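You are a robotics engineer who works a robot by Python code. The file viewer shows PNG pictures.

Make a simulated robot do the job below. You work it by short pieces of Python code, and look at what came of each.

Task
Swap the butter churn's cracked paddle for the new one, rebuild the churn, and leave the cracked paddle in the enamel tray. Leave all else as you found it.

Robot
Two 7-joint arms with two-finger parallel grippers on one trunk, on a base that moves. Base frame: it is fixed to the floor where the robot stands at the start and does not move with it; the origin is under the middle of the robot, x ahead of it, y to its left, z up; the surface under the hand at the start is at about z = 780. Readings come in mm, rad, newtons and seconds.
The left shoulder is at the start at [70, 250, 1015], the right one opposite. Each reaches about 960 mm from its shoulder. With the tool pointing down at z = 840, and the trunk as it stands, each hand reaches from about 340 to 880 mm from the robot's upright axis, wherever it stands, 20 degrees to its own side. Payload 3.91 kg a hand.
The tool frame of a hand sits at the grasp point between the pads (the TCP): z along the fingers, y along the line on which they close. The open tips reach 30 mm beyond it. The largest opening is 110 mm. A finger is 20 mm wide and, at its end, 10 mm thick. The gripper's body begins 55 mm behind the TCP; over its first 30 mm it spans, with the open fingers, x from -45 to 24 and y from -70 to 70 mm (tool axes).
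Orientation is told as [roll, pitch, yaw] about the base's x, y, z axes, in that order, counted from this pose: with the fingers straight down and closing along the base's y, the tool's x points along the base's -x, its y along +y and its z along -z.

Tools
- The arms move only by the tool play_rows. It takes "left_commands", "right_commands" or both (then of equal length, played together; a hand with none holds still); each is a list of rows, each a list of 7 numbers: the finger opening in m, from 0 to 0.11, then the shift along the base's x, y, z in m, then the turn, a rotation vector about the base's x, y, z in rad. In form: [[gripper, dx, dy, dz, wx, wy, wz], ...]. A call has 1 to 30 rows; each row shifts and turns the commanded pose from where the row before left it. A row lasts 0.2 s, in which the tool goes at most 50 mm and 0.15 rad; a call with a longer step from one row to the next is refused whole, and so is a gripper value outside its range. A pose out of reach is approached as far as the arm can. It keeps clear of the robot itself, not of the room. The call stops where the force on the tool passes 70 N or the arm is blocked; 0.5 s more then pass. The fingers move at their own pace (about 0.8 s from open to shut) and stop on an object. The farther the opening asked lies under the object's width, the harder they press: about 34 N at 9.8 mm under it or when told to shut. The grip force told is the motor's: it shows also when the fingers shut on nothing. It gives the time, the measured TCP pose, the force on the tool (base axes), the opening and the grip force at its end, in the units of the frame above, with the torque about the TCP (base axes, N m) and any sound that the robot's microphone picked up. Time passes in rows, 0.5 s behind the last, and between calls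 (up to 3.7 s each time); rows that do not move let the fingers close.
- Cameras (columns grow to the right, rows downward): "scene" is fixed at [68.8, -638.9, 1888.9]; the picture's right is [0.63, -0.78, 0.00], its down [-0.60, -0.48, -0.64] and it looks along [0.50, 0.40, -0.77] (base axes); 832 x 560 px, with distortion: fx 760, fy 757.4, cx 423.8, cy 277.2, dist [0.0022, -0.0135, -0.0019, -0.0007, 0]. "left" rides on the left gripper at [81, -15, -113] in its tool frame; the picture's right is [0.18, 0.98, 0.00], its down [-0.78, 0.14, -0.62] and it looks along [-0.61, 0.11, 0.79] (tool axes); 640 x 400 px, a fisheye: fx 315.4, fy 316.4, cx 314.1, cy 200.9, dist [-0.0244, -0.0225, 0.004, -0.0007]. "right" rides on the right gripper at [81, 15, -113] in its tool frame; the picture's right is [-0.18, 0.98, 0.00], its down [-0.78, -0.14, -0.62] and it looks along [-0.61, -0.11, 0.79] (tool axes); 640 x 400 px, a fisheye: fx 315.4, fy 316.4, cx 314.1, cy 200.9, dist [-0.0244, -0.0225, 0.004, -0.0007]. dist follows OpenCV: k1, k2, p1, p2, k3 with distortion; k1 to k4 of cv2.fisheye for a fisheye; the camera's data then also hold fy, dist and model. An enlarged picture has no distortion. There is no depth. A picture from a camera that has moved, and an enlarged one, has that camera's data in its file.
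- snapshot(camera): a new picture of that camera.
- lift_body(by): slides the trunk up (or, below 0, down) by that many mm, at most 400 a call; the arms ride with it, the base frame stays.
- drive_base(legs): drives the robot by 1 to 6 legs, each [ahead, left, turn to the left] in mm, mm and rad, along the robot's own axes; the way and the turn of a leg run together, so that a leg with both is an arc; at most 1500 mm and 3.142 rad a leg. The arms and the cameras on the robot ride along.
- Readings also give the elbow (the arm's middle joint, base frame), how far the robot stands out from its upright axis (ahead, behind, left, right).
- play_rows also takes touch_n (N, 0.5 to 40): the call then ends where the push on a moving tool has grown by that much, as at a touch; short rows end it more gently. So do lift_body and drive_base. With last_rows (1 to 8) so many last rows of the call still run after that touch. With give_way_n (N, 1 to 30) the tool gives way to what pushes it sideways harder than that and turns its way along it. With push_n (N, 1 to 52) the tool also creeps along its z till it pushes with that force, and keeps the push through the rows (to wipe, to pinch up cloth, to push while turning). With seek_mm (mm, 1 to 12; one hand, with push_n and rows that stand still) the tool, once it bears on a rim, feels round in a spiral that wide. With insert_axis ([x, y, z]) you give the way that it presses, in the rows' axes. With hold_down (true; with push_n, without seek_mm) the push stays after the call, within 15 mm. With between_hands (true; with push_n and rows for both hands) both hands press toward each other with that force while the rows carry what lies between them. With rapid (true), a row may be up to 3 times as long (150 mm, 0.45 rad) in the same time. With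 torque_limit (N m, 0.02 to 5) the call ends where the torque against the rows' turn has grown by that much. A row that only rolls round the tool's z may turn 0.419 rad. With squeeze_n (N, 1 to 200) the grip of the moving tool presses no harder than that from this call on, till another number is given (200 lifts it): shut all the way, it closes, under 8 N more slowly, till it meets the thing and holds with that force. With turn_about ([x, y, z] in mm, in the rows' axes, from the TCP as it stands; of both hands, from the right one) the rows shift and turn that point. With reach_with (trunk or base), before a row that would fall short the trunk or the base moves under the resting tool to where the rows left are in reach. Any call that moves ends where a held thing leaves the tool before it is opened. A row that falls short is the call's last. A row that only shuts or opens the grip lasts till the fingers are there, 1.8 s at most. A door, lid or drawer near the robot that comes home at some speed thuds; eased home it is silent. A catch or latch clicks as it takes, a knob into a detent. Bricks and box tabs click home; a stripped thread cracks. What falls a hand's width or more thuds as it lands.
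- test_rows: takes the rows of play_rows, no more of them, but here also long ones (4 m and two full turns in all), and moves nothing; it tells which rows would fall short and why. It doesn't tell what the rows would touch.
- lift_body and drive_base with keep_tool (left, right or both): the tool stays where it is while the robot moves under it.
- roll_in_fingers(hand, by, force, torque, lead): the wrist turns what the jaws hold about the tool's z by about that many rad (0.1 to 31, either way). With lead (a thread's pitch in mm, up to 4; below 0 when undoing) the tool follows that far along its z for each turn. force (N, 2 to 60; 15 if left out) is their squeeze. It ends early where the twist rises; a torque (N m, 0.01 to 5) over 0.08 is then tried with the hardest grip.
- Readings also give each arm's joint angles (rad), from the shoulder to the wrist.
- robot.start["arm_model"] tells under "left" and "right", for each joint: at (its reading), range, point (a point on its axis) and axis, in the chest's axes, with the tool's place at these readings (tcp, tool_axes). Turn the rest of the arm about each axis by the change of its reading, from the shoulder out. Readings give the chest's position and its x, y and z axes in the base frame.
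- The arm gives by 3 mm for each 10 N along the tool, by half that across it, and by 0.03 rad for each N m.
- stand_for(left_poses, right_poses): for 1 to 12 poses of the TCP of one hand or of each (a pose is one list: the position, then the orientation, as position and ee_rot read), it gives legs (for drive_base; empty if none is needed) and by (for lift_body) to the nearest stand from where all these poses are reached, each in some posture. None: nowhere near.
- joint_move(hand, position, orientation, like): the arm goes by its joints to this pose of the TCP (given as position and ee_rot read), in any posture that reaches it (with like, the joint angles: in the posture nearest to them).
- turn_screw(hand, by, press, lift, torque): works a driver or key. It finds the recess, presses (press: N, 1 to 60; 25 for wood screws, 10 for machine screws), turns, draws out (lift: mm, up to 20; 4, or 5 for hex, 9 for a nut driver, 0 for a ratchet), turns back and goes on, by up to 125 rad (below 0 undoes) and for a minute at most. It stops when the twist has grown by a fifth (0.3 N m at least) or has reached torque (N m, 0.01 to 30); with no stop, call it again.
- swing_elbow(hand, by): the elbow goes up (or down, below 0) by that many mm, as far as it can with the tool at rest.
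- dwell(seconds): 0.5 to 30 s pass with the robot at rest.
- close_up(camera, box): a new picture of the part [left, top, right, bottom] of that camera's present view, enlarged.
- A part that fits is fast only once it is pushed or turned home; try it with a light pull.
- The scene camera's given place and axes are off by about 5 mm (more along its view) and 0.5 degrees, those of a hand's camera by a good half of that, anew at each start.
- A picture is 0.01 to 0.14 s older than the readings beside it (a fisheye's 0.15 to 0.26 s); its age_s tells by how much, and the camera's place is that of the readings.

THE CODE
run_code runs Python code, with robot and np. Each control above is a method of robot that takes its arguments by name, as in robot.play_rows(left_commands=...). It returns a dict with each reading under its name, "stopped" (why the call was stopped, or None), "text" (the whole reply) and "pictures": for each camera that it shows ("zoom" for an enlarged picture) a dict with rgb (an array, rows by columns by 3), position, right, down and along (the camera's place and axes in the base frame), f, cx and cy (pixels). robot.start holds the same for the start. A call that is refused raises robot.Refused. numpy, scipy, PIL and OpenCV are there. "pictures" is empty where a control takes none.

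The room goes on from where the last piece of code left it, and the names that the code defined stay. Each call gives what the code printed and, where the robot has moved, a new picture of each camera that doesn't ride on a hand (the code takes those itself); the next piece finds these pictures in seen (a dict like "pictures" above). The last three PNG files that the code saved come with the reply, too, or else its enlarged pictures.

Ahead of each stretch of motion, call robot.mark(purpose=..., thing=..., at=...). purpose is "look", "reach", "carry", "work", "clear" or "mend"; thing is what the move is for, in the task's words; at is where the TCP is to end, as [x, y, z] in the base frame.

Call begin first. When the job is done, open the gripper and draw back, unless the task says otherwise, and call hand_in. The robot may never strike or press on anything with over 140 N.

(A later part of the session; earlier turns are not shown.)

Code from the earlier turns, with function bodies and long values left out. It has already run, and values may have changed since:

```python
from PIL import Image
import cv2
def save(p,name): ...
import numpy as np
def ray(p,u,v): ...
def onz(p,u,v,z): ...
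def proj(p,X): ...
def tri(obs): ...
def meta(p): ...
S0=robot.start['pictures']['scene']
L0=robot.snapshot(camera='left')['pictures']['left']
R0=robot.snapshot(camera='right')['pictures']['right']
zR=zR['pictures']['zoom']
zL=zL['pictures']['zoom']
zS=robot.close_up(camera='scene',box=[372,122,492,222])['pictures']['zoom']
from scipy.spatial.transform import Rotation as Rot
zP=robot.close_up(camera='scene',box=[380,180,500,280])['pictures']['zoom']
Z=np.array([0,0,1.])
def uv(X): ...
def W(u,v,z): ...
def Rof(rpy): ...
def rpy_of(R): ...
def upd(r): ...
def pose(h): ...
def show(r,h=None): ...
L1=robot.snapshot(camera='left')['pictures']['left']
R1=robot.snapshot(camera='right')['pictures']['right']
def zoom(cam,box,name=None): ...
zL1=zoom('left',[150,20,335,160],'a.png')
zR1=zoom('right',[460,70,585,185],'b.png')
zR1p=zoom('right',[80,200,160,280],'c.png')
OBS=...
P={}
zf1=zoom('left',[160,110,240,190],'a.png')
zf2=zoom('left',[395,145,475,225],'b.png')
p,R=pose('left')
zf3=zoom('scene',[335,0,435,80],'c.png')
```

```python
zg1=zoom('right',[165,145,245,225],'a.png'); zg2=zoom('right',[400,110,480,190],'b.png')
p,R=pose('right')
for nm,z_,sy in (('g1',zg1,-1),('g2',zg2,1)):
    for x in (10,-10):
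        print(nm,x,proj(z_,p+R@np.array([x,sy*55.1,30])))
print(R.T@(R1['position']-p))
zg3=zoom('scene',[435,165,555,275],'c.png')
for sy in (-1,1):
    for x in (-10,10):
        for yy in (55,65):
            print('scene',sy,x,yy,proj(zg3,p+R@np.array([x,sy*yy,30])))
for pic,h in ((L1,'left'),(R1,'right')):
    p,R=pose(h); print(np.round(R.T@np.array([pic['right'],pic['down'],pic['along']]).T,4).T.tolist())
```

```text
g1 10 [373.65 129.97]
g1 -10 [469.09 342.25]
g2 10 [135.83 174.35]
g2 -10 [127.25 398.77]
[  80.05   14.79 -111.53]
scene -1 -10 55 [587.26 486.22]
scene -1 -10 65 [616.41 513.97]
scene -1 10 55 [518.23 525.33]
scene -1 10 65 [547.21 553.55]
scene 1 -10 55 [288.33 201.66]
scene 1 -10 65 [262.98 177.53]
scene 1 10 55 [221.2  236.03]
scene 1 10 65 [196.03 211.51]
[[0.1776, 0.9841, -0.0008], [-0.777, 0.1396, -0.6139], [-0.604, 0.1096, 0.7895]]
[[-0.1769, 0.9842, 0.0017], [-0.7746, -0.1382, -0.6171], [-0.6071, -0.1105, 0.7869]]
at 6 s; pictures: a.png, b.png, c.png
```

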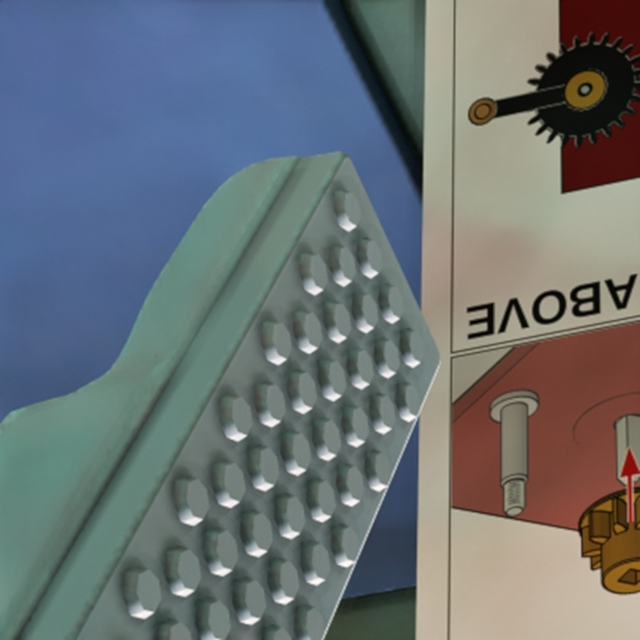

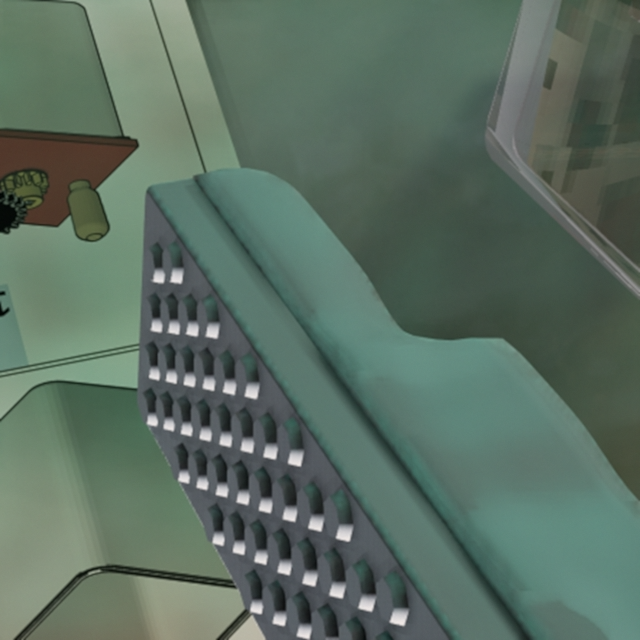

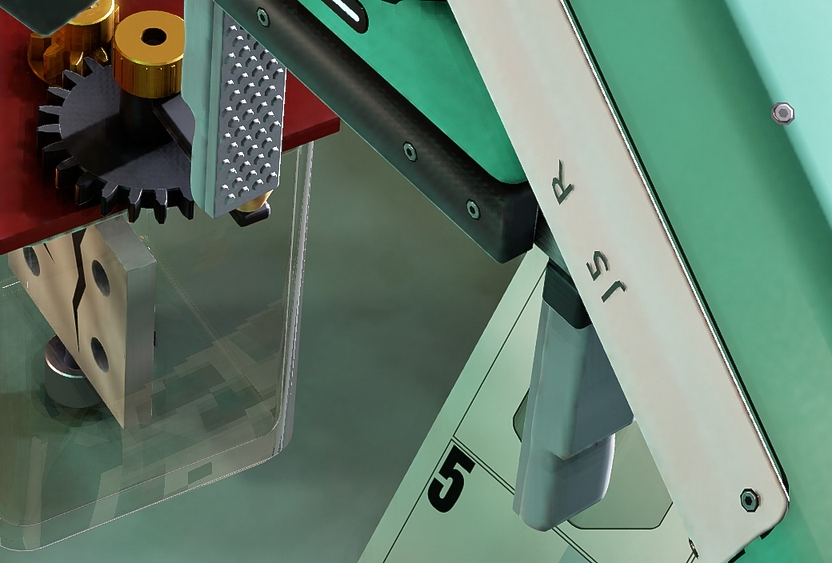

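```python
from scipy.optimize import least_squares
def _mount(s):
    a=np.radians(10.2)*s; b=np.radians(37.95)
    right=np.array([np.sin(a),np.cos(a),0]); rad=np.array([np.cos(a),-np.sin(a),0])
    along=-rad*np.sin(b)+Z*np.cos(b); down=np.cross(along,right)
    return np.array([81,-14.6*s,-112.7]),np.array([right,down,along]).T
MOUNT=dict(left=_mount(1),right=_mount(-1))
def camR(p):
    M=np.array([p['right'],p['down'],p['along']],float).T
    u,s,vt=np.linalg.svd(M); return u@vt
def toolpose(p,h):
    t,M=MOUNT[h]; R=camR(p)@M.T
    return np.array(p['position'])-R@t,R
CAL=dict(left=np.zeros(6),right=np.zeros(6),scene=np.zeros(6))
def camname(p):
    if 'cam' in p: return p['cam']
    raise KeyError
def cor(p,cal=None):
    c=(cal or CAL)[p['cam']]; Rc=camR(p); q={k:v for k,v in p.items()}
    q['position']=np.array(p['position'])+Rc@c[:3]
    Rn=Rc@Rot.from_rotvec(c[3:]).as_matrix()
    q['right'],q['down'],q['along']=Rn.T
    return q
for p in (S0,zS,zP,zf3,zg3): p['cam']='scene'
for p in (L0,L1,zL,zL1,zf1,zf2): p['cam']='left'
for p in (R0,R1,zR,zR1,zR1p,zg1,zg2): p['cam']='right'
def zoom(cam,box,name=None):
    r=robot.close_up(camera=cam,box=[int(round(b)) for b in box]); p=r['pictures']['zoom']; p['cam']=cam
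    if name: save(p,name)
    return p
def snap(cam,name=None):
    p=robot.snapshot(camera=cam)['pictures'][cam]; p['cam']=cam
    if name: save(p,name)
    return p
# finger obs: (picture,u,v,hand,picture giving tool pose,sx,sy,gap)
FOBS=[(zf1,471,195,'left',L1,1,-1,110),(zf1,477,410,'left',L1,-1,-1,110),(zf2,190,163,'left',L1,1,1,110),(zf2,104,355,'left',L1,-1,1,110),
(zg1,344,152,'right',R1,1,-1,110.2),(zg1,441,360,'right',R1,-1,-1,110.2),(zg2,147,190,'right',R1,1,1,110.2),(zg2,139,398,'right',R1,-1,1,110.2),
(zf3,198,247,'left',L1,1,1,110),(zf3,272,219,'left',L1,-1,1,110),(zg3,214,217,'right',R1,1,1,110.2),(zg3,280,186,'right',R1,-1,1,110.2)]
def perp(p,u,v,X,cal):
    q=cor(p,cal); o,d=ray(q,u,v); e=(X-o)-d*((X-o)@d)
    return e
def bundle(OBS,FOBS,verbose=True,sig=0.35):
    global CAL,FING
    names=list(OBS); X0=np.array([tri([(cor(p),u,v) for p,u,v in OBS[k]])[0] for k in names])
    x0=np.r_[CAL['left'],CAL['right'],CAL['scene'],0.7,9.4,29.6,X0.ravel()]
    def res(x,detail=False):
        cal=dict(left=x[0:6],right=x[6:12],scene=x[12:18]); e,w,tz=x[18:21]; X=x[21:].reshape(-1,3); r=[]; D={}
        for i,k in enumerate(names):
            for p,u,v in OBS[k]:
                ee=perp(p,u,v,X[i],cal); dist=np.linalg.norm(X[i]-p['position'])
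                r+=list(ee/np.hypot(sig,dist*(0.0003 if p['cam']=='scene' else 0.001))); D.setdefault(k,[]).append(round(float(np.linalg.norm(ee)),2))
        for p,u,v,h,pp,sx,sy,g in FOBS:
            t,R=toolpose(pp,h); ee=perp(p,u,v,t+R@np.array([sx*w,sy*(g/2+e),tz]),cal)
            r+=list(ee/(0.7 if p['cam']=='scene' else 0.15)); D.setdefault('f',[]).append(round(float(np.linalg.norm(ee)),2))
        for h in('left','right'): r+=list(cal[h][:3]/2.0)+list(cal[h][3:]/0.004)
        r+=list(cal['scene'][:3]/np.array([4,4,7]))+list(cal['scene'][3:]/0.007)
        r+=[(e-0.7)/0.7,(w-9.5)/0.5,(tz-29.7)/0.4]
        return D if detail else np.array(r)
    s=least_squares(res,x0,x_scale='jac'); x=s.x
    CAL=dict(left=x[0:6].copy(),right=x[6:12].copy(),scene=x[12:18].copy()); FING=x[18:21].copy()
    PP={k:x[21:].reshape(-1,3)[i].copy() for i,k in enumerate(names)}
    if verbose:
        for k in CAL: print(k,CAL[k][:3],np.degrees(CAL[k][3:]))
        print('finger',FING,'cost',s.cost); D=res(x,True)
        for k in names: print(k,PP[k],D[k])
        print('f',D['f'])
    return PP
P=bundle(OBS,FOBS)
for p,h in((L0,'left'),(L1,'left'),(R0,'right'),(R1,'right')):
    t,R=toolpose(p,h); print(h,t,np.round(rpy_of(R),4).tolist())
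```

```text
left [-2.35 -0.4  -4.67] [-0.09 -0.19 -0.  ]
right [ 0.7  -0.24  3.62] [0.18 0.02 0.11]
scene [ 2.11  3.52 -4.18] [-0.02 -0.01  0.02]
finger [ 0.83  9.55 29.71] cost 21.507109046617177
nut [ 837.56  -66.41 1009.92] [0.18, 0.3, 0.21]
tip [859.26 -19.26 983.52] [0.19, 0.14, 0.41]
crank [ 810.41 -126.81 1030.64] [0.33, 0.08, 0.34]
knob [ 879.02   26.44 1017.84] [0.06, 0.33, 0.59]
cNL [825.63  68.39 957.32] [0.46, 0.32, 0.22]
cNR [771.3  -53.18 956.33] [0.38, 0.71, 0.89]
cFR [ 892.3  -107.21  956.85] [0.33, 0.08, 0.44]
cFL [947.46  14.21 956.22] [0.54, 0.56]
f [0.07, 0.1, 0.13, 0.17, 0.13, 0.18, 0.31, 0.42, 0.46, 0.38, 0.52, 0.17]
left [ 587.19  252.46 1006.  ] [-0.0006, 0.0011, -0.001]
left [ 822.61   54.85 1236.85] [-0.0005, 0.0006, -0.2796]
right [ 471.09 -169.74 1034.81] [-0.0014, 0.0001, 0.0002]
right [ 594.76 -319.87 1262.55] [-0.0012, -0.0004, -0.2788]
at 6 s; pictures: none, as the robot has not moved
```

```python
def Ryaw(y): return Rof([0,0,y])
GRIP=dict(left=0.11,right=0.11)
def campose(h):
    return toolpose(snap(h),h)
def seg_rows(p0,R0_,way,g0,step=42.,astep=0.135,ease=True,rnd=25.):
    # way: list of (pos,R,grip); smooth path through the points with rounded corners
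    pts=[np.array(p0,float)]+[np.array(w[0],float) for w in way]
    Rs=[R0_]+[w[1] for w in way]; gs=[g0]+[w[2] for w in way]
    rv=[Rot.from_matrix(Rs[i+1]@Rs[i].T).as_rotvec() for i in range(len(way))]
    cost=[max(np.linalg.norm(pts[i+1]-pts[i])/step,np.linalg.norm(rv[i])/astep,1e-6) for i in range(len(way))]
    cum=np.r_[0,np.cumsum(cost)]; T=cum[-1]
    if ease and T>1.5:
        n=int(np.ceil(T+1.0)); w=np.ones(n); w[0]=0.55; w[-1]=0.45
    else:
        n=max(1,int(np.ceil(T))); w=np.ones(n)
    ss=np.cumsum(w)/w.sum()*T
    rows=[];pp=pts[0];Rp=R0_
    for s in ss:
        i=min(np.searchsorted(cum,s-1e-9)-1,len(way)-1); i=max(i,0); f=(s-cum[i])/cost[i]
        p=pts[i]+f*(pts[i+1]-pts[i]); R=Rot.from_rotvec(f*rv[i]).as_matrix()@Rs[i]; g=gs[i]+f*(gs[i+1]-gs[i])
        rows.append([float(np.clip(g,0,0.11))]+[float(x) for x in (p-pp)/1000]+[float(x) for x in Rot.from_matrix(R@Rp.T).as_rotvec()]); pp=p;Rp=R
    return rows
CMD={}
def apply_rows(p,R,rows):
    for r in rows:
        p=p+np.array(r[1:4])*1000; R=Rot.from_rotvec(r[4:7]).as_matrix()@R
    return p,R
def play(h,rows,quiet=False,**kw):
    r=robot.play_rows(**{h+'_commands':rows},**kw); upd(r); GRIP[h]=rows[-1][0]
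    CMD[h]=apply_rows(*CMD[h],rows)
    t,R=campose(h)
    if not quiet:
        show(r,h); print('  cam-pose',t,np.round(rpy_of(R),4).tolist(),' minus cmd',t-CMD[h][0],np.round(Rot.from_matrix(R@CMD[h][1].T).as_rotvec(),4).tolist())
    if r['stopped'] or any(k in kw for k in('push_n','give_way_n','seek_mm')): CMD[h]=(t,R)
    return r
def go(h,way,test=False,step=42.,astep=0.135,ease=True,**kw):
    way=[(w[0],CMD[h][1] if w[1] is None else w[1],GRIP[h] if w[2] is None else w[2]) for w in way]
    rows=seg_rows(*CMD[h],way,GRIP[h],step,astep,ease)
    if test:
        print(len(rows),'rows',robot.test_rows(**{h+'_commands':rows})['text']); return rows
    return play(h,rows,**kw)
CMD['left']=toolpose(L1,'left'); CMD['right']=toolpose(R1,'right')
d=P['cNL']-P['cNR']+P['cFL']-P['cFR']; YAW=np.arctan2(d[1],d[0])-np.pi/2; print(np.degrees(YAW))
A_=np.array([np.cos(YAW),np.sin(YAW),0]); B_=np.array([-np.sin(YAW),np.cos(YAW),0])
RS=Ryaw(YAW-np.pi/2)
tgt=np.r_[P['nut'][:2],1085.]
go('left',[(tgt,RS,0.05)],test=True)
robot.mark(purpose='reach',thing='brass nut on the crank wheel',at=[837.6,-66.4,1027])
r=go('left',[(tgt,RS,0.05)])
L2=snap('left','a.png'); zL2=zoom('left',[220,20,420,220],'b.png')
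```

```text
-24.25545060946999
14 rows every row is in reach
t 9.9 stopped: None
  left p [ 834.3  -65.2 1087.9] rot [-0.003, 0.001, -1.993] F [ 0.6 -0.3  0.6] T [-0.05, 0.02, 0.02] gap 49.7 gf 0.0 q [1.57, 0.56, -1.48, 1.59, 1.57, -1.66, -0.69]
  > left joints allow a turn about the tool's z of: [2.269, -3.665]
  cam-pose [ 835.29  -66.69 1086.97] [-0.0053, -0.0005, -1.9925]  minus cmd [-2.27 -0.28  1.97] [0.0017, 0.005, 0.0016]
at 10 s; pictures: scene, a.png, b.png
```

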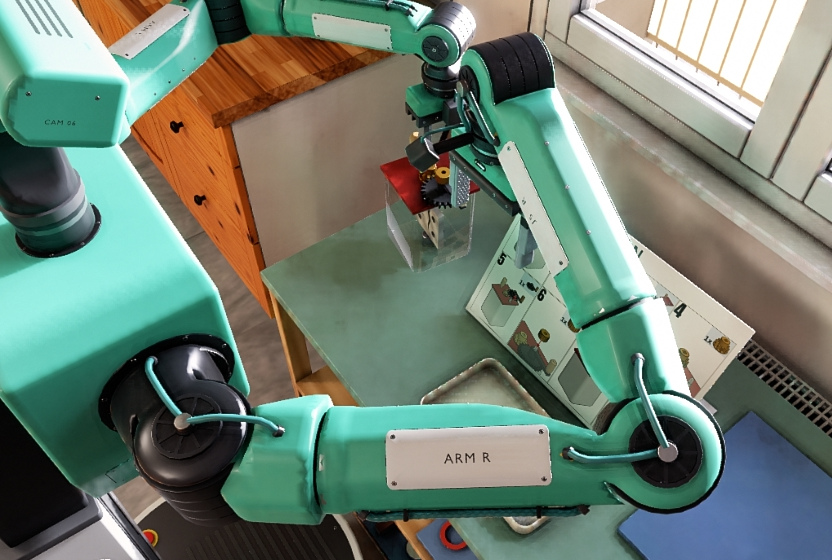

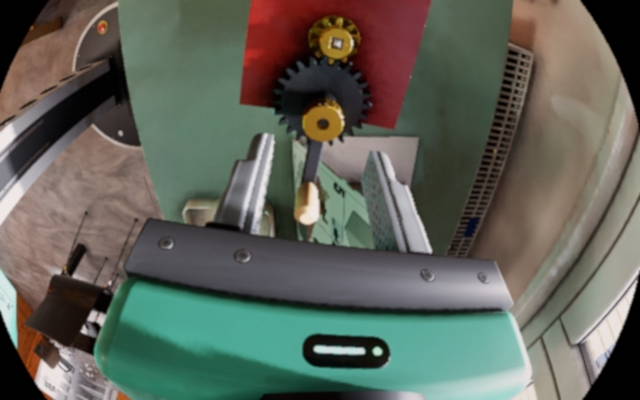

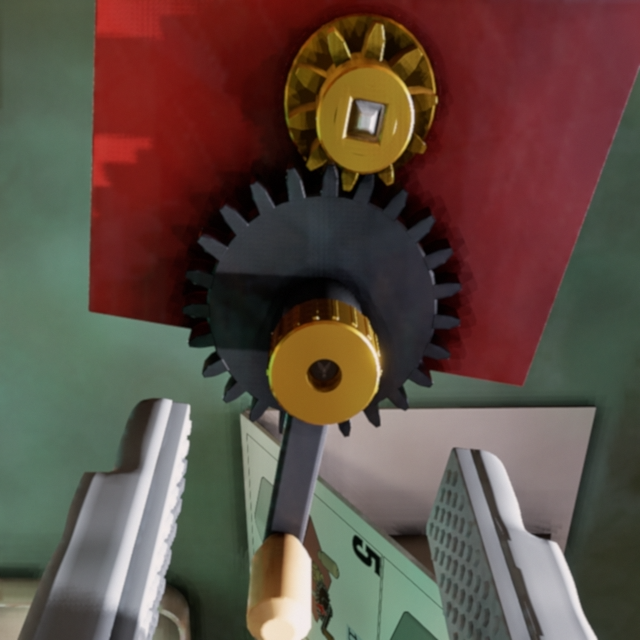

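```python
zL2b=zoom('left',[280,10,390,160],'a.png')
zR2=zoom('right',[480,100,590,220],'b.png')
zL2c=zoom('left',[300,8,372,80],'c.png')
print(campose('left'))
for k in P: print(k,proj(cor(zL2),P[k]),proj(cor(zL2b),P[k]),proj(cor(zR2),P[k]))
```

```text
(array([ 835.29,  -66.69, 1086.97]), array([[ 0.41,  0.91, -0.01],
       [ 0.91, -0.41,  0.  ],
       [-0.  , -0.01, -1.  ]]))
nut [322.2  367.51] [262.24 503.46] [200.88 334.69]
tip [366.1  109.88] [318.74 171.81] [268.9  308.24]
crank [276.12 626.98] [202.92 837.47] [ 87.47 359.94]
knob [ 442.45 -197.95] [ 417.04 -224.47] [427.18 334.21]
cNL [ 105.65 -352.66] [ -16.52 -423.63] [438.37 154.09]
cNR [ 90.8 302.1] [-35.65 419.26] [160.59 165.13]
cFR [521.49 377.37] [518.78 516.15] [ 63.45 396.09]
cFL [ 731.5  -195.87] [ 789.13 -221.78] [291.53 388.54]
at 10 s; pictures: a.png, b.png, c.png
```

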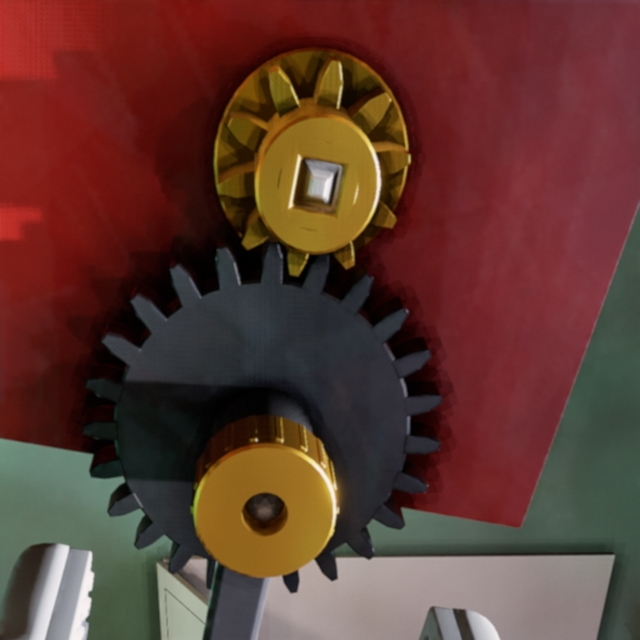

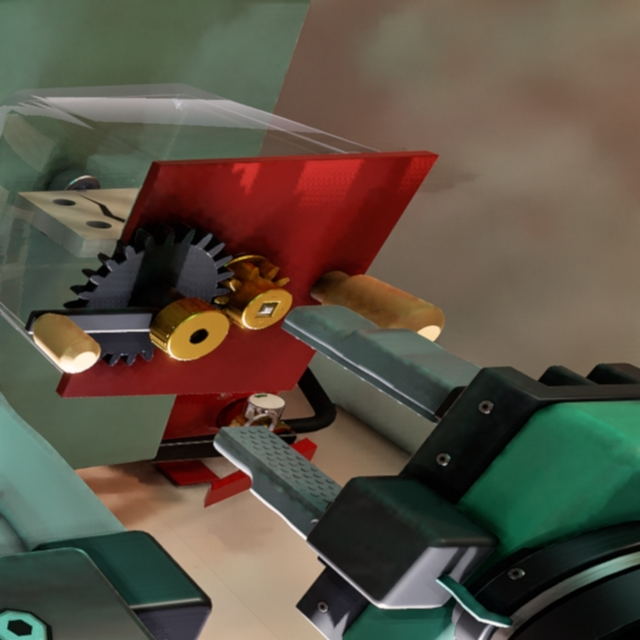

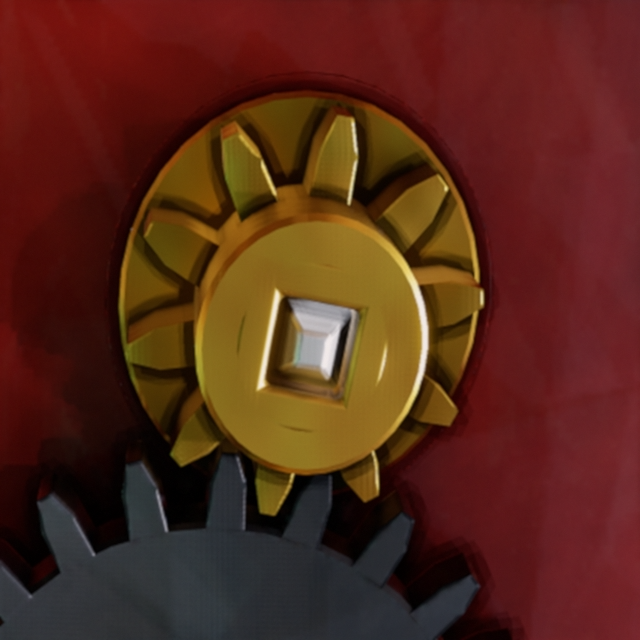

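```python
OBS['nut']+=[(zL2b,265.5,511.5)]
OBS['tip']+=[(zL2c,313,349)]
OBS['crank']+=[(zL2,278,629)]
OBS['cNR']+=[(zL2,89,311)]
OBS['cFR']+=[(zL2,523,386)]
P=bundle(OBS,FOBS)
t,R=toolpose(L2,'left')
print('nut in tool',R.T@(P['nut']-t))
print('direct', onz(cor(zL2b),265.5,511.5,P['nut'][2]))
for sy in (-1,1):
    for sx in (1,-1):
        X=t+R@np.array([sx*FING[1],sy*(24.85+FING[0]),FING[2]]); print(sx,sy,proj(cor(zL2),X),proj(cor(zR2),X))
```

```text
left [-1.26 -0.44 -5.12] [-0.12 -0.52 -0.1 ]
right [ 0.87 -0.51  3.29] [ 0.08 -0.04  0.13]
scene [ 0.46  4.04 -4.47] [ 0.01  0.1  -0.06]
finger [ 0.94  9.58 29.73] cost 28.334333557459487
nut [ 837.41  -67.46 1010.93] [0.17, 0.56, 0.05, 0.33]
tip [858.53 -20.74 985.2 ] [0.18, 0.48, 0.35, 0.31]
crank [ 810.32 -127.53 1031.33] [0.4, 0.67, 0.4, 0.37]
knob [ 878.58   25.36 1018.89] [0.05, 0.38, 0.64]
cNL [825.27  67.04 958.48] [0.52, 0.31, 0.33]
cNR [770.3  -54.59 958.52] [0.07, 1.07, 0.72, 0.46]
cFR [ 891.48 -108.65  958.97] [0.44, 0.24, 0.35, 0.35]
cFL [946.58  12.73 958.02] [0.58, 0.61]
f [0.06, 0.12, 0.17, 0.11, 0.13, 0.17, 0.33, 0.41, 0.39, 0.45, 0.46, 0.22]
nut in tool [ 0.21  2.65 76.02]
direct [ 837.71  -67.61 1010.93]
1 -1 [188.69 405.54] [326.54 324.89]
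-1 -1 [179.87 490.81] [280.43 326.58]
1 1 [452.32 448.42] [263.32 426.24]
-1 1 [426.34 528.35] [221.15 427.68]
at 10 s; pictures: none, as the robot has not moved
```

```python
def height_on_cyl(p,u,v,c,rad):
    o,d=ray(cor(p),u,v); oo=o[:2]-c[:2]; dd=d[:2]
    a=dd@dd;b=2*oo@dd;cc=oo@oo-rad*rad; s=(-b-np.sqrt(max(b*b-4*a*cc,0)))/(2*a); return (o+s*d)
def draw(p,polys,name,scale=1):
    im=np.ascontiguousarray(p['rgb'].copy()); q=cor(p)
    if scale!=1: im=cv2.resize(im,None,fx=scale,fy=scale,interpolation=cv2.INTER_CUBIC)
    for pl in polys:
        pts=np.array([(proj(q,X)+0.5)*scale-0.5 for X in pl])
        if len(pts)==1: cv2.drawMarker(im,tuple(int(round(x)) for x in pts[0]),(0,255,255),cv2.MARKER_CROSS,9,1)
        else: cv2.polylines(im,[np.round(pts*16).astype(np.int32)],False,(0,255,255),1,cv2.LINE_AA,4)
    Image.fromarray(im).save(name)
def circ(c,r,z=None,n=48,ax=None):
    c=np.array(c,float).copy()
    if z is not None: c[2]=z
    e1,e2=(np.array([1.,0,0]),np.array([0,1.,0])) if ax is None else ax
    return [c+r*(np.cos(a)*e1+np.sin(a)*e2) for a in np.linspace(0,2*np.pi,n+1)]
print('nut r',[np.linalg.norm(onz(cor(zL2b),u,v,P['nut'][2]-0.5)[:2]-P['nut'][:2]) for u,v in[(194,508),(337,515),(262,577)]])
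print('nut bottom',height_on_cyl(zS,481,350,P['nut'],13.6))
print('hub bottom',height_on_cyl(zS,478,404,P['nut'],11))
print('pinion hub r',[np.linalg.norm(onz(cor(zL2c),u,v,P['tip'][2])[:2]-P['tip'][:2]) for u,v in[(201,340),(428,350),(310,473),(320,216)]])
N=P['nut'];T=P['tip']
polys=[circ(N,13.6),circ(N,13.6,N[2]-16),circ(N,11,970),circ(N,39,970),circ(T,10.8),circ(T,18,970),circ(T,18.5,960)]
draw(zS,polys,'a.png',1.5); draw(zL2b,polys,'b.png',1.5)
```

```text
nut r [np.float64(13.16603749398149), np.float64(13.89464614304922), np.float64(13.992784618009107)]
nut bottom [826.84 -76.01 995.52]
hub bottom [828.66 -74.12 970.39]
pinion hub r [np.float64(10.696229930337314), np.float64(11.123741395439884), np.float64(11.257952662541483), np.float64(10.660411518904647)]
at 10 s; pictures: a.png, b.png
```

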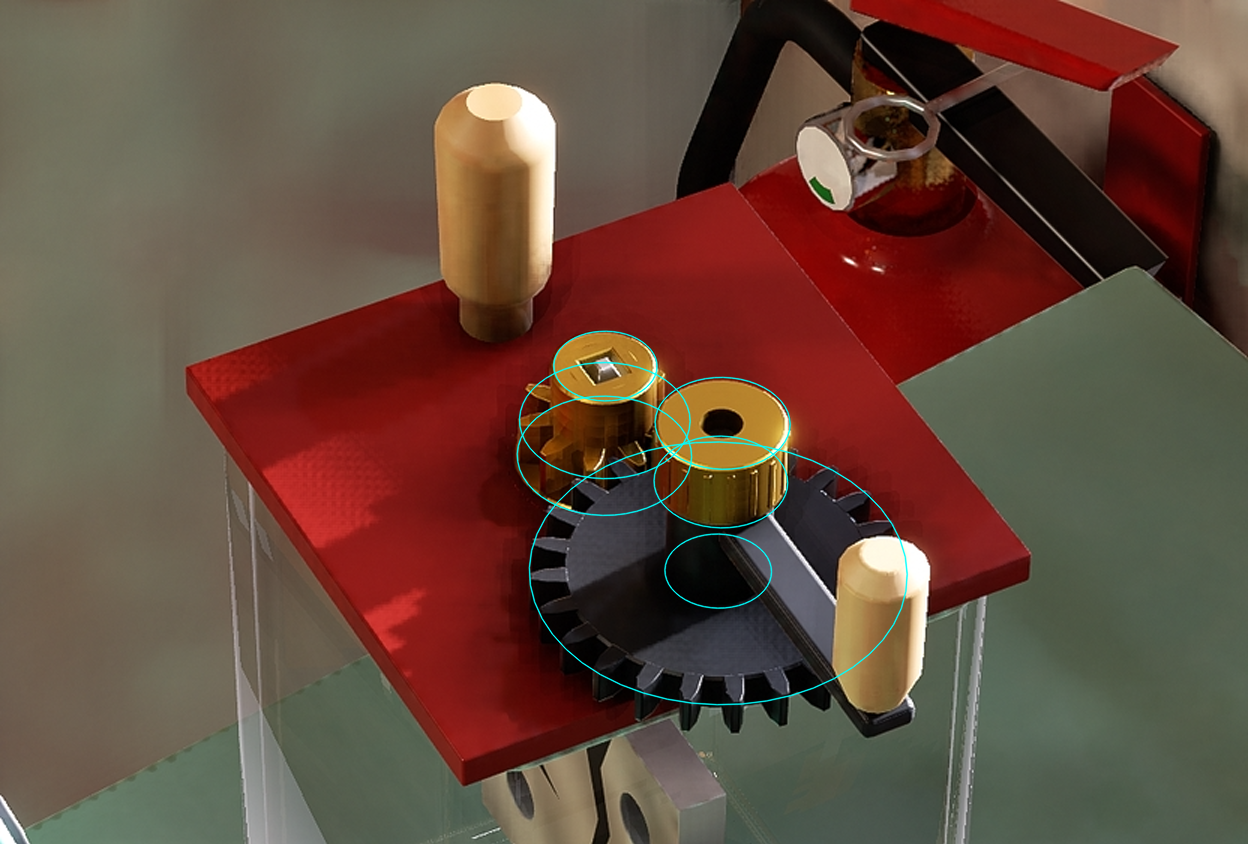

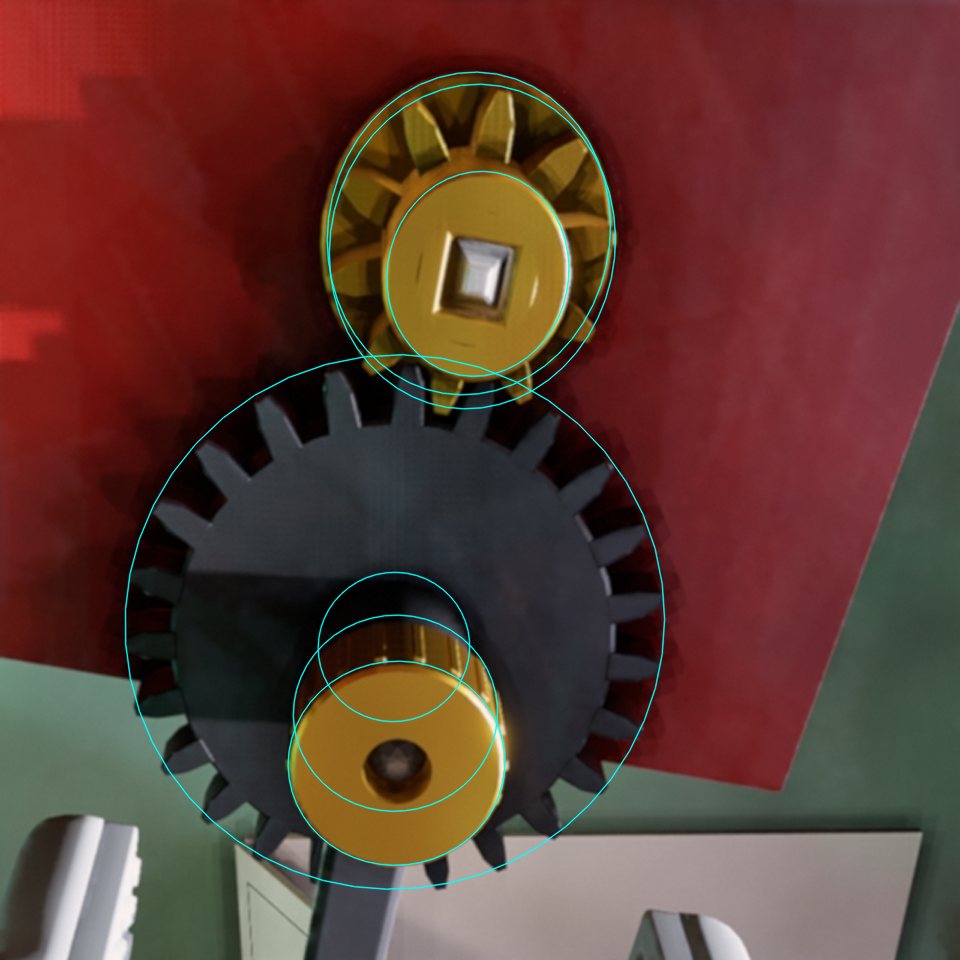

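```python
def sync(h):
    CMD[h]=campose(h); return CMD[h]
sync('left')
r=go('left',[(np.array([837.6,-67.6,1028.5]),RS,0.038)],step=25)
L3=snap('left'); zL3=zoom('left',[260,100,380,220],'a.png'); zR3=zoom('right',[490,115,560,185],'b.png')
t,R=toolpose(L3,'left')
draw(zL3,[circ(N,13.6),[N],[t+R@np.array([0,0,t[2]-N[2]])]],'a.png')
print('nut in tool',R.T@(P['nut']-t))
```

```text
t 11.4 stopped: None
  left p [ 838.1  -65.1 1027.3] rot [-0.001, 0.003, -1.999] F [ 1.2  0.1 -0.3] T [-0.04, -0.03, 0.01] gap 37.5 gf 0.1 q [1.51, 0.56, -1.54, 1.58, 1.51, -1.57, -0.7]
  > left joints allow a turn about the tool's z of: [2.269, -3.665]
  cam-pose [ 838.9   -65.25 1027.63] [0.0017, 0.0037, -1.999]  minus cmd [ 1.3   2.35 -0.87] [0.0026, -0.0031, -0.0049]
nut in tool [-2.68 -0.47 16.69]
at 11 s; pictures: scene, b.png, a.png
```

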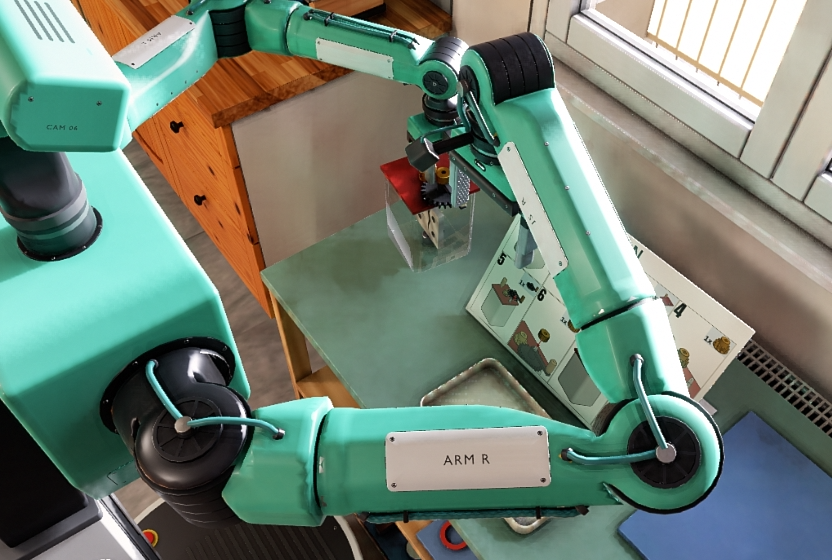

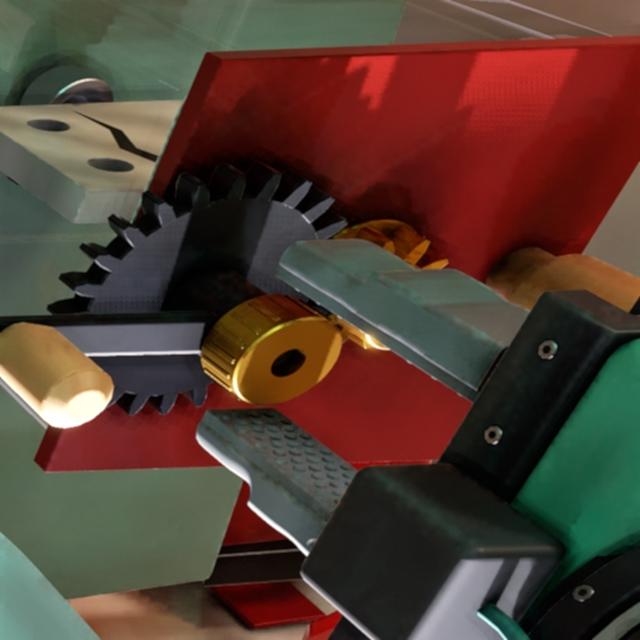

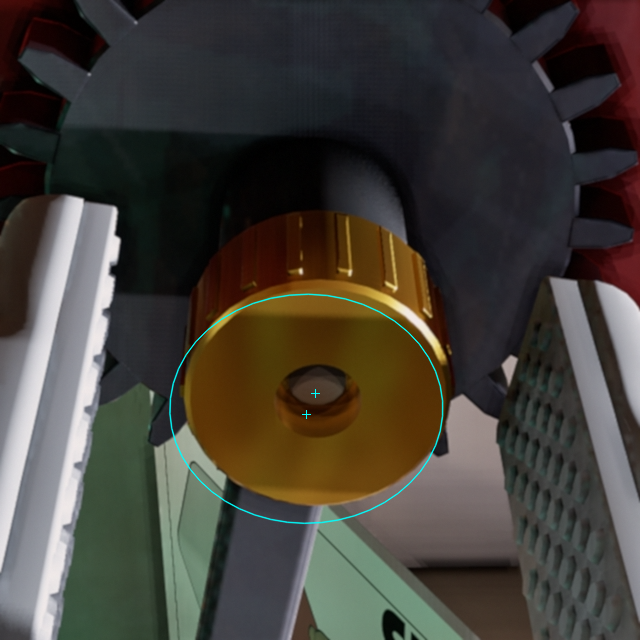

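```python
def fingers(t,R,gap):
    out=[]
    for sy in(-1,1):
        y=sy*(gap/2+FING[0])
        out.append([t+R@np.array(v) for v in([FING[1],y,5],[FING[1],y,FING[2]],[-FING[1],y,FING[2]],[-FING[1],y,5])])
    return out
draw(zR3,fingers(t,R,37.5)+[circ(N,13.6),[N],[P['cNR']],[P['cFR']],[P['crank']]],'a.png',1.5)
zL3w=zoom('left',[200,40,440,280])
draw(zL3w,fingers(t,R,37.5)+[circ(N,13.6),circ(N,39,970),[N],[P['cNR']],[P['cFR']],[P['crank']],[T]],'b.png',1.5)
```

```text
at 11 s; pictures: a.png, b.png
```

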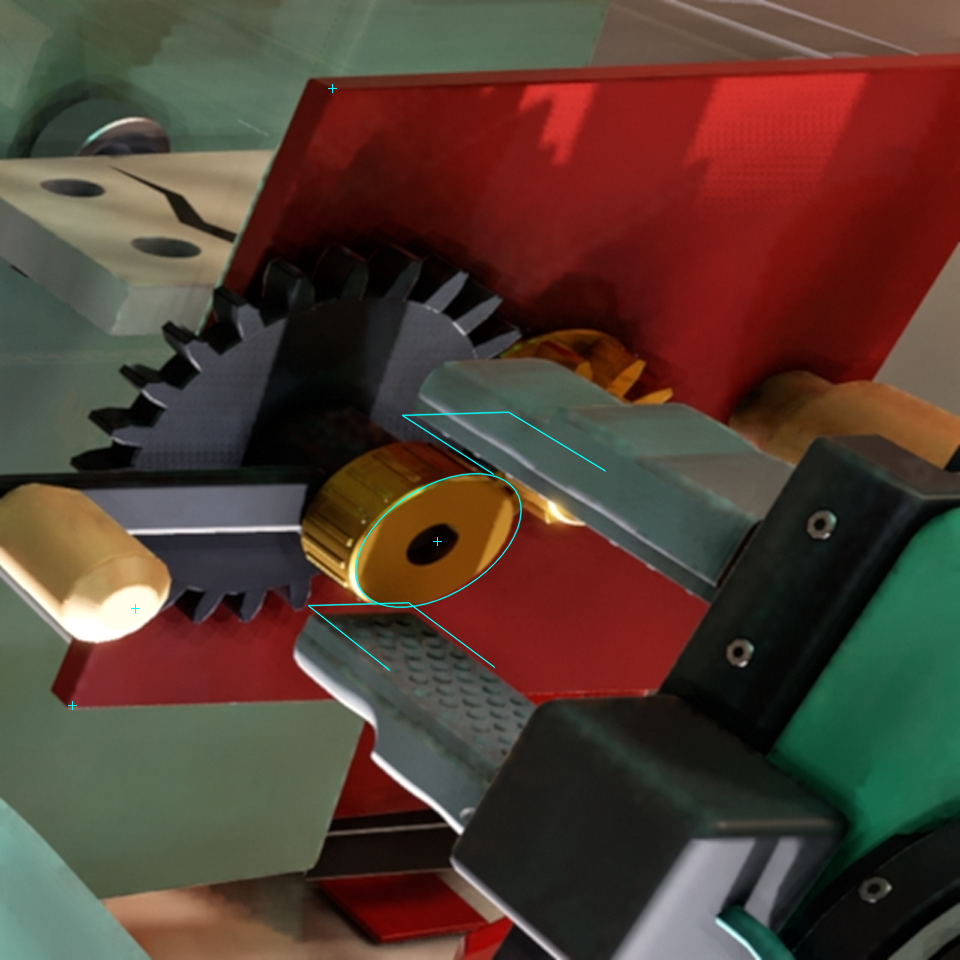

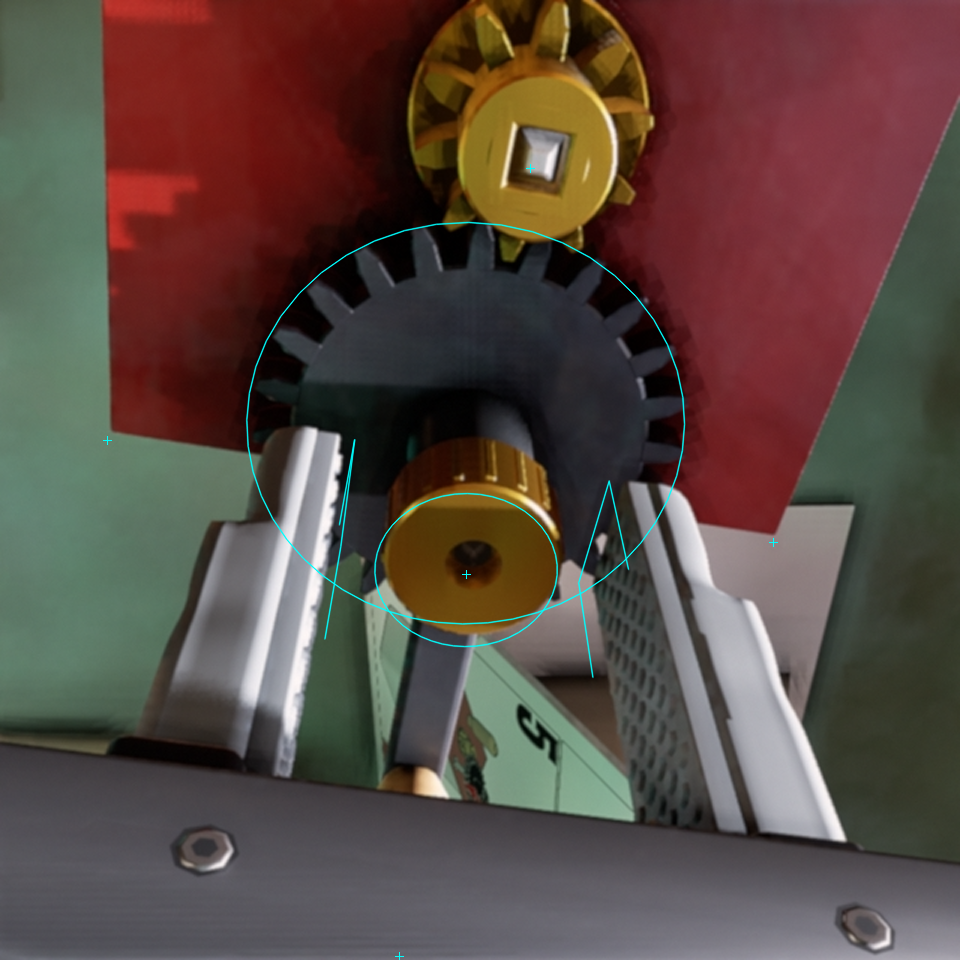

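```python
r=robot.dwell(seconds=0.5); show(r,'left')
L3=snap('left'); t,R=toolpose(L3,'left'); print(t,rpy_of(R),L3['age_s'])
zR3=zoom('right',[490,115,560,185]); zL3w=zoom('left',[200,40,440,280])
g=r['left_finger_gap']
draw(zR3,fingers(t,R,g)+[circ(N,13.6),[N],[P['cNR']],[P['cFR']],[P['crank']]],'a.png',1.5)
draw(zL3w,fingers(t,R,g)+[circ(N,13.6),circ(N,39,970),[N],[P['cNR']],[P['cFR']],[P['crank']],[T]],'b.png',1.5)
```

```text
t 11.9 stopped: None
  left p [ 838.1  -65.  1027.3] rot [-0.001, 0.003, -1.999] F [-0.3  0.1  0.3] T [0.02, 0.0, 0.01] gap 37.5 gf 0.0 q [1.51, 0.56, -1.54, 1.58, 1.51, -1.57, -0.7]
[ 838.97  -65.2  1027.66] [ 0.  0. -2.] 0.204
at 12 s; pictures: scene, a.png, b.png
```

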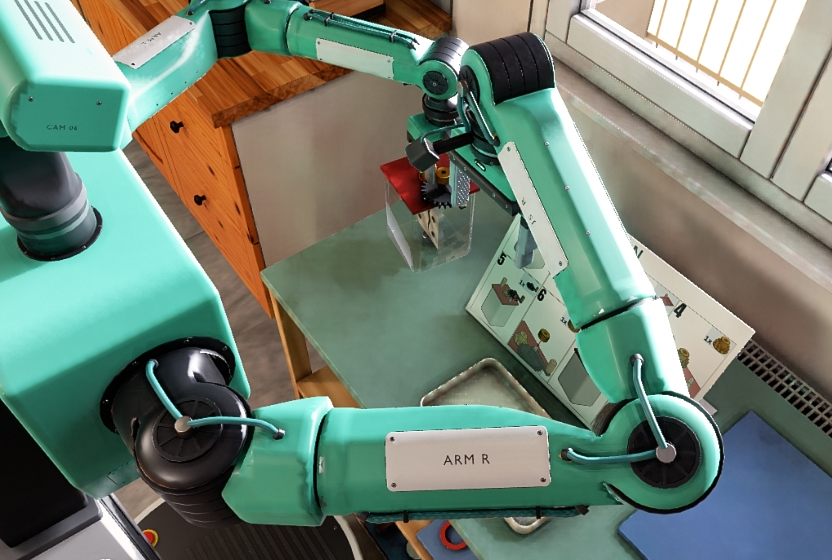

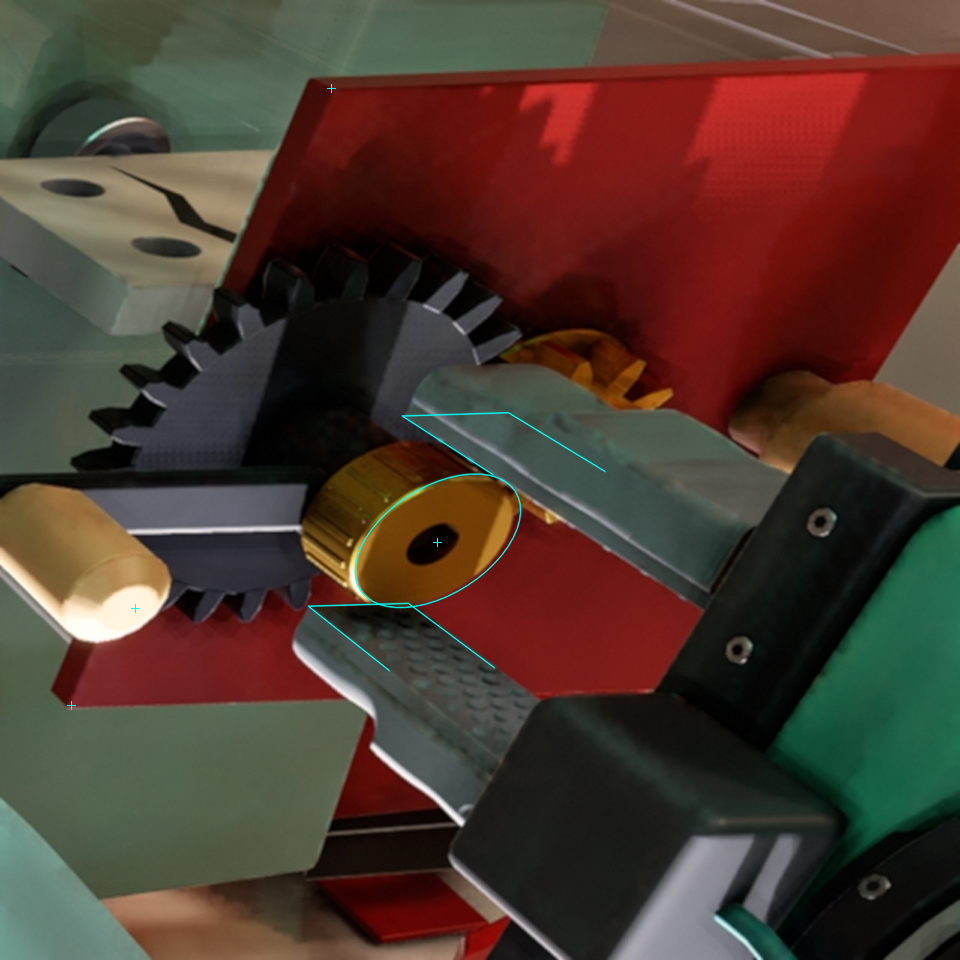

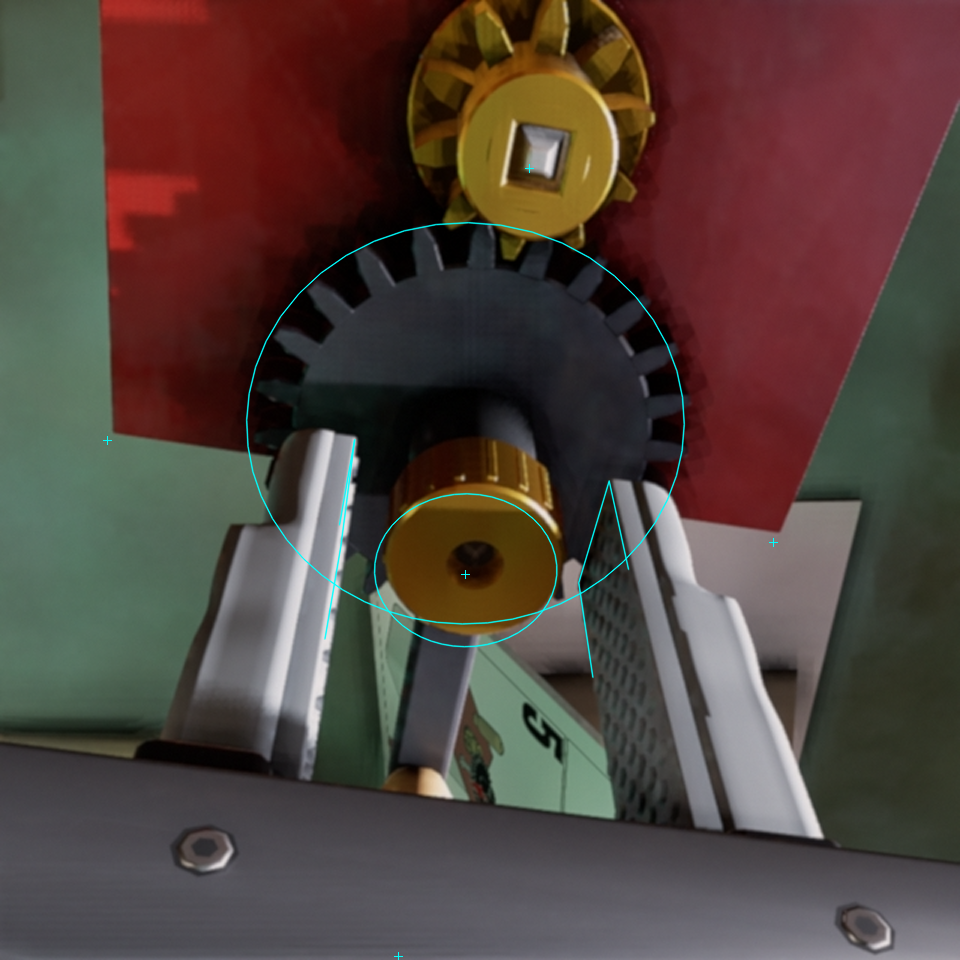

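```python
DEL={}
def gkey(p): return (p['cam'],)+tuple(np.round(p['position'],1))
def cor(p,cal=None,dl=None):
    c=(cal or CAL)[p['cam']]; Rc=camR(p); q={k:v for k,v in p.items()}; pos=np.array(p['position'],float)
    d=(DEL if dl is None else dl).get(gkey(p))
    if d is not None:
        t,R=toolpose(p,p['cam']); dR=Rot.from_rotvec(d[3:]).as_matrix(); pos=t+d[:3]+dR@(pos-t); Rc=dR@Rc
    q['position']=pos+Rc@c[:3]
    q['right'],q['down'],q['along']=(Rc@Rot.from_rotvec(c[3:]).as_matrix()).T
    return q
def truepose(p,dl=None):
    t,R=toolpose(p,p['cam']); d=(DEL if dl is None else dl).get(gkey(p))
    if d is None: return t,R
    return t+d[:3],Rot.from_rotvec(d[3:]).as_matrix()@R
def s15(u,v): return ((u+0.5)/1.5-0.5,(v+0.5)/1.5-0.5)
def bundle(OBS,FOBS,verbose=True,loose=()):
    global CAL,FING
    names=list(OBS); X0=np.array([tri([(cor(p),u,v) for p,u,v in OBS[k]])[0] for k in names])
    keys=sorted({gkey(p) for k in names for p,u,v in OBS[k] if p['cam']!='scene'}|{gkey(f[4]) for f in FOBS})
    lk={gkey(p) for p in loose}
    n0=21+6*len(keys)
    x0=np.r_[CAL['left'],CAL['right'],CAL['scene'],FING,np.zeros(6*len(keys)),X0.ravel()]
    def res(x,detail=False):
        cal=dict(left=x[0:6],right=x[6:12],scene=x[12:18]); e,w,tz=x[18:21]; X=x[n0:].reshape(-1,3); r=[]; D={}
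        dl={k:x[21+6*i:27+6*i] for i,k in enumerate(keys)}; cache={}
        def pe(p,u,v,X):
            if id(p) not in cache: cache[id(p)]=cor(p,cal,dl)
            o,d=ray(cache[id(p)],u,v); return (X-o)-d*((X-o)@d)
        for i,k in enumerate(names):
            for p,u,v in OBS[k]:
                ee=pe(p,u,v,X[i]); dist=np.linalg.norm(X[i]-p['position'])
                r+=list(ee/np.hypot(0.12,1.2*dist/p['f'] if p['cam']=='scene' else 0.0008*dist)); D.setdefault(k,[]).append(round(float(np.linalg.norm(ee)),2))
        for p,u,v,h,pp,sx,sy,g in FOBS:
            t,R=truepose(pp,dl); ee=pe(p,u,v,t+R@np.array([sx*w,sy*(g/2+e),tz]))
            r+=list(ee/(0.15 if p['cam']==h else 0.5)); D.setdefault('f',[]).append(round(float(np.linalg.norm(ee)),2))
        for h in('left','right'): r+=list(cal[h][:3]/2.0)+list(cal[h][3:]/0.004)
        for k in keys:
            s=2.5 if k in lk else 1; r+=list(dl[k][:3]/0.8/s)+list(dl[k][3:]/0.002/s)
        r+=list(cal['scene'][:3]/np.array([4,4,7]))+list(cal['scene'][3:]/0.007)
        r+=[(e-0.7)/0.7,(w-9.5)/0.5,(tz-29.7)/0.4]
        return D if detail else np.array(r)
    s=least_squares(res,x0,x_scale='jac'); x=s.x
    CAL=dict(left=x[0:6].copy(),right=x[6:12].copy(),scene=x[12:18].copy()); FING=x[18:21].copy()
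    for i,k in enumerate(keys): DEL[k]=x[21+6*i:27+6*i].copy()
    PP={k:x[n0:].reshape(-1,3)[i].copy() for i,k in enumerate(names)}
    if verbose:
        for k in CAL: print(k,CAL[k][:3],np.degrees(CAL[k][3:]))
        for k in keys: print(k[0],np.array(k[1:]),DEL[k][:3],DEL[k][3:]*1000)
        print('finger',FING,'cost',s.cost); D=res(x,True)
        for k in names: print(k,PP[k],D[k])
        print('f',D['f'])
    return PP
OBS['nut']+=[(zL3w,*s15(476,565)),(zR3,*s15(432,543))]
OBS['tip']+=[(zL3w,*s15(538,157))]
OBS['cNR']+=[(zL3w,*s15(113,432)),(zR3,*s15(331,88))]
OBS['cFR']+=[(zL3w,*s15(779,532)),(zR3,*s15(70,707))]
OBS['crank']+=[(zR3,*s15(132,609))]
FOBS+=[(zR3,*s15(310,609),'left',L3,-1,1,37.5),(zR3,*s15(409,412),'left',L3,-1,-1,37.5),(zL3w,*s15(356,437),'left',L3,1,-1,37.5),(zL3w,*s15(610,480),'left',L3,1,1,37.5)]
P=bundle(OBS,FOBS,loose=[L2])
t,R=truepose(L3); print(t,rpy_of(R),'nut in tool',R.T@(P['nut']-t))
```

```text
left [-2.59 -0.15 -4.82] [-0.02 -0.13 -0.01]
right [ 0.91 -0.46  3.37] [ 0.1  -0.05  0.12]
scene [ 1.04  2.99 -6.35] [-0.07  0.07  0.04]
left [ 740.8   63.2 1349.6] [ 0.3  -0.35 -0.03] [-0.91 -1.   -0.63]
left [ 855.7   13.  1199.7] [ 0.5   0.84 -0.39] [ 4.61 -1.21  1.01]
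left [ 859.    14.3 1140.6] [-0.5   0.33  0.21] [-0.32 -0.02 -0.42]
right [ 520.  -284.1 1376.3] [ 0.01  0.14 -0.19] [-0.24  0.36  0.23]
right [ 520.9 -283.4 1375.2] [ 0.21 -0.14  0.02] [-0.54  0.82  0.32]
finger [ 0.92  9.6  29.74] cost 44.9422524400665
nut [ 838.29  -67.09 1009.25] [0.25, 0.47, 0.15, 0.1, 0.13, 0.27]
tip [859.36 -19.92 983.36] [0.29, 0.27, 0.4, 0.13, 0.1]
crank [ 811.15 -127.18 1029.62] [0.46, 0.69, 0.32, 0.29, 0.12]
knob [ 879.52   25.97 1017.31] [0.1, 0.28, 0.53]
cNL [826.13  67.92 956.65] [0.49, 0.24, 0.22]
cNR [771.03 -53.86 956.62] [0.05, 1.14, 0.82, 0.38, 0.06, 0.16]
cFR [ 893.02 -108.15  956.63] [0.68, 0.32, 0.36, 0.38, 0.01, 0.12]
cFL [948.15  13.7  955.47] [0.64, 0.52]
f [0.07, 0.12, 0.12, 0.18, 0.11, 0.15, 0.35, 0.43, 0.4, 0.32, 0.36, 0.31, 0.63, 0.73, 0.25, 0.05]
[ 838.46  -64.87 1027.88] [ 0.  0. -2.] nut in tool [-2.15  0.73 18.62]
at 12 s; pictures: none, as the robot has not moved
```

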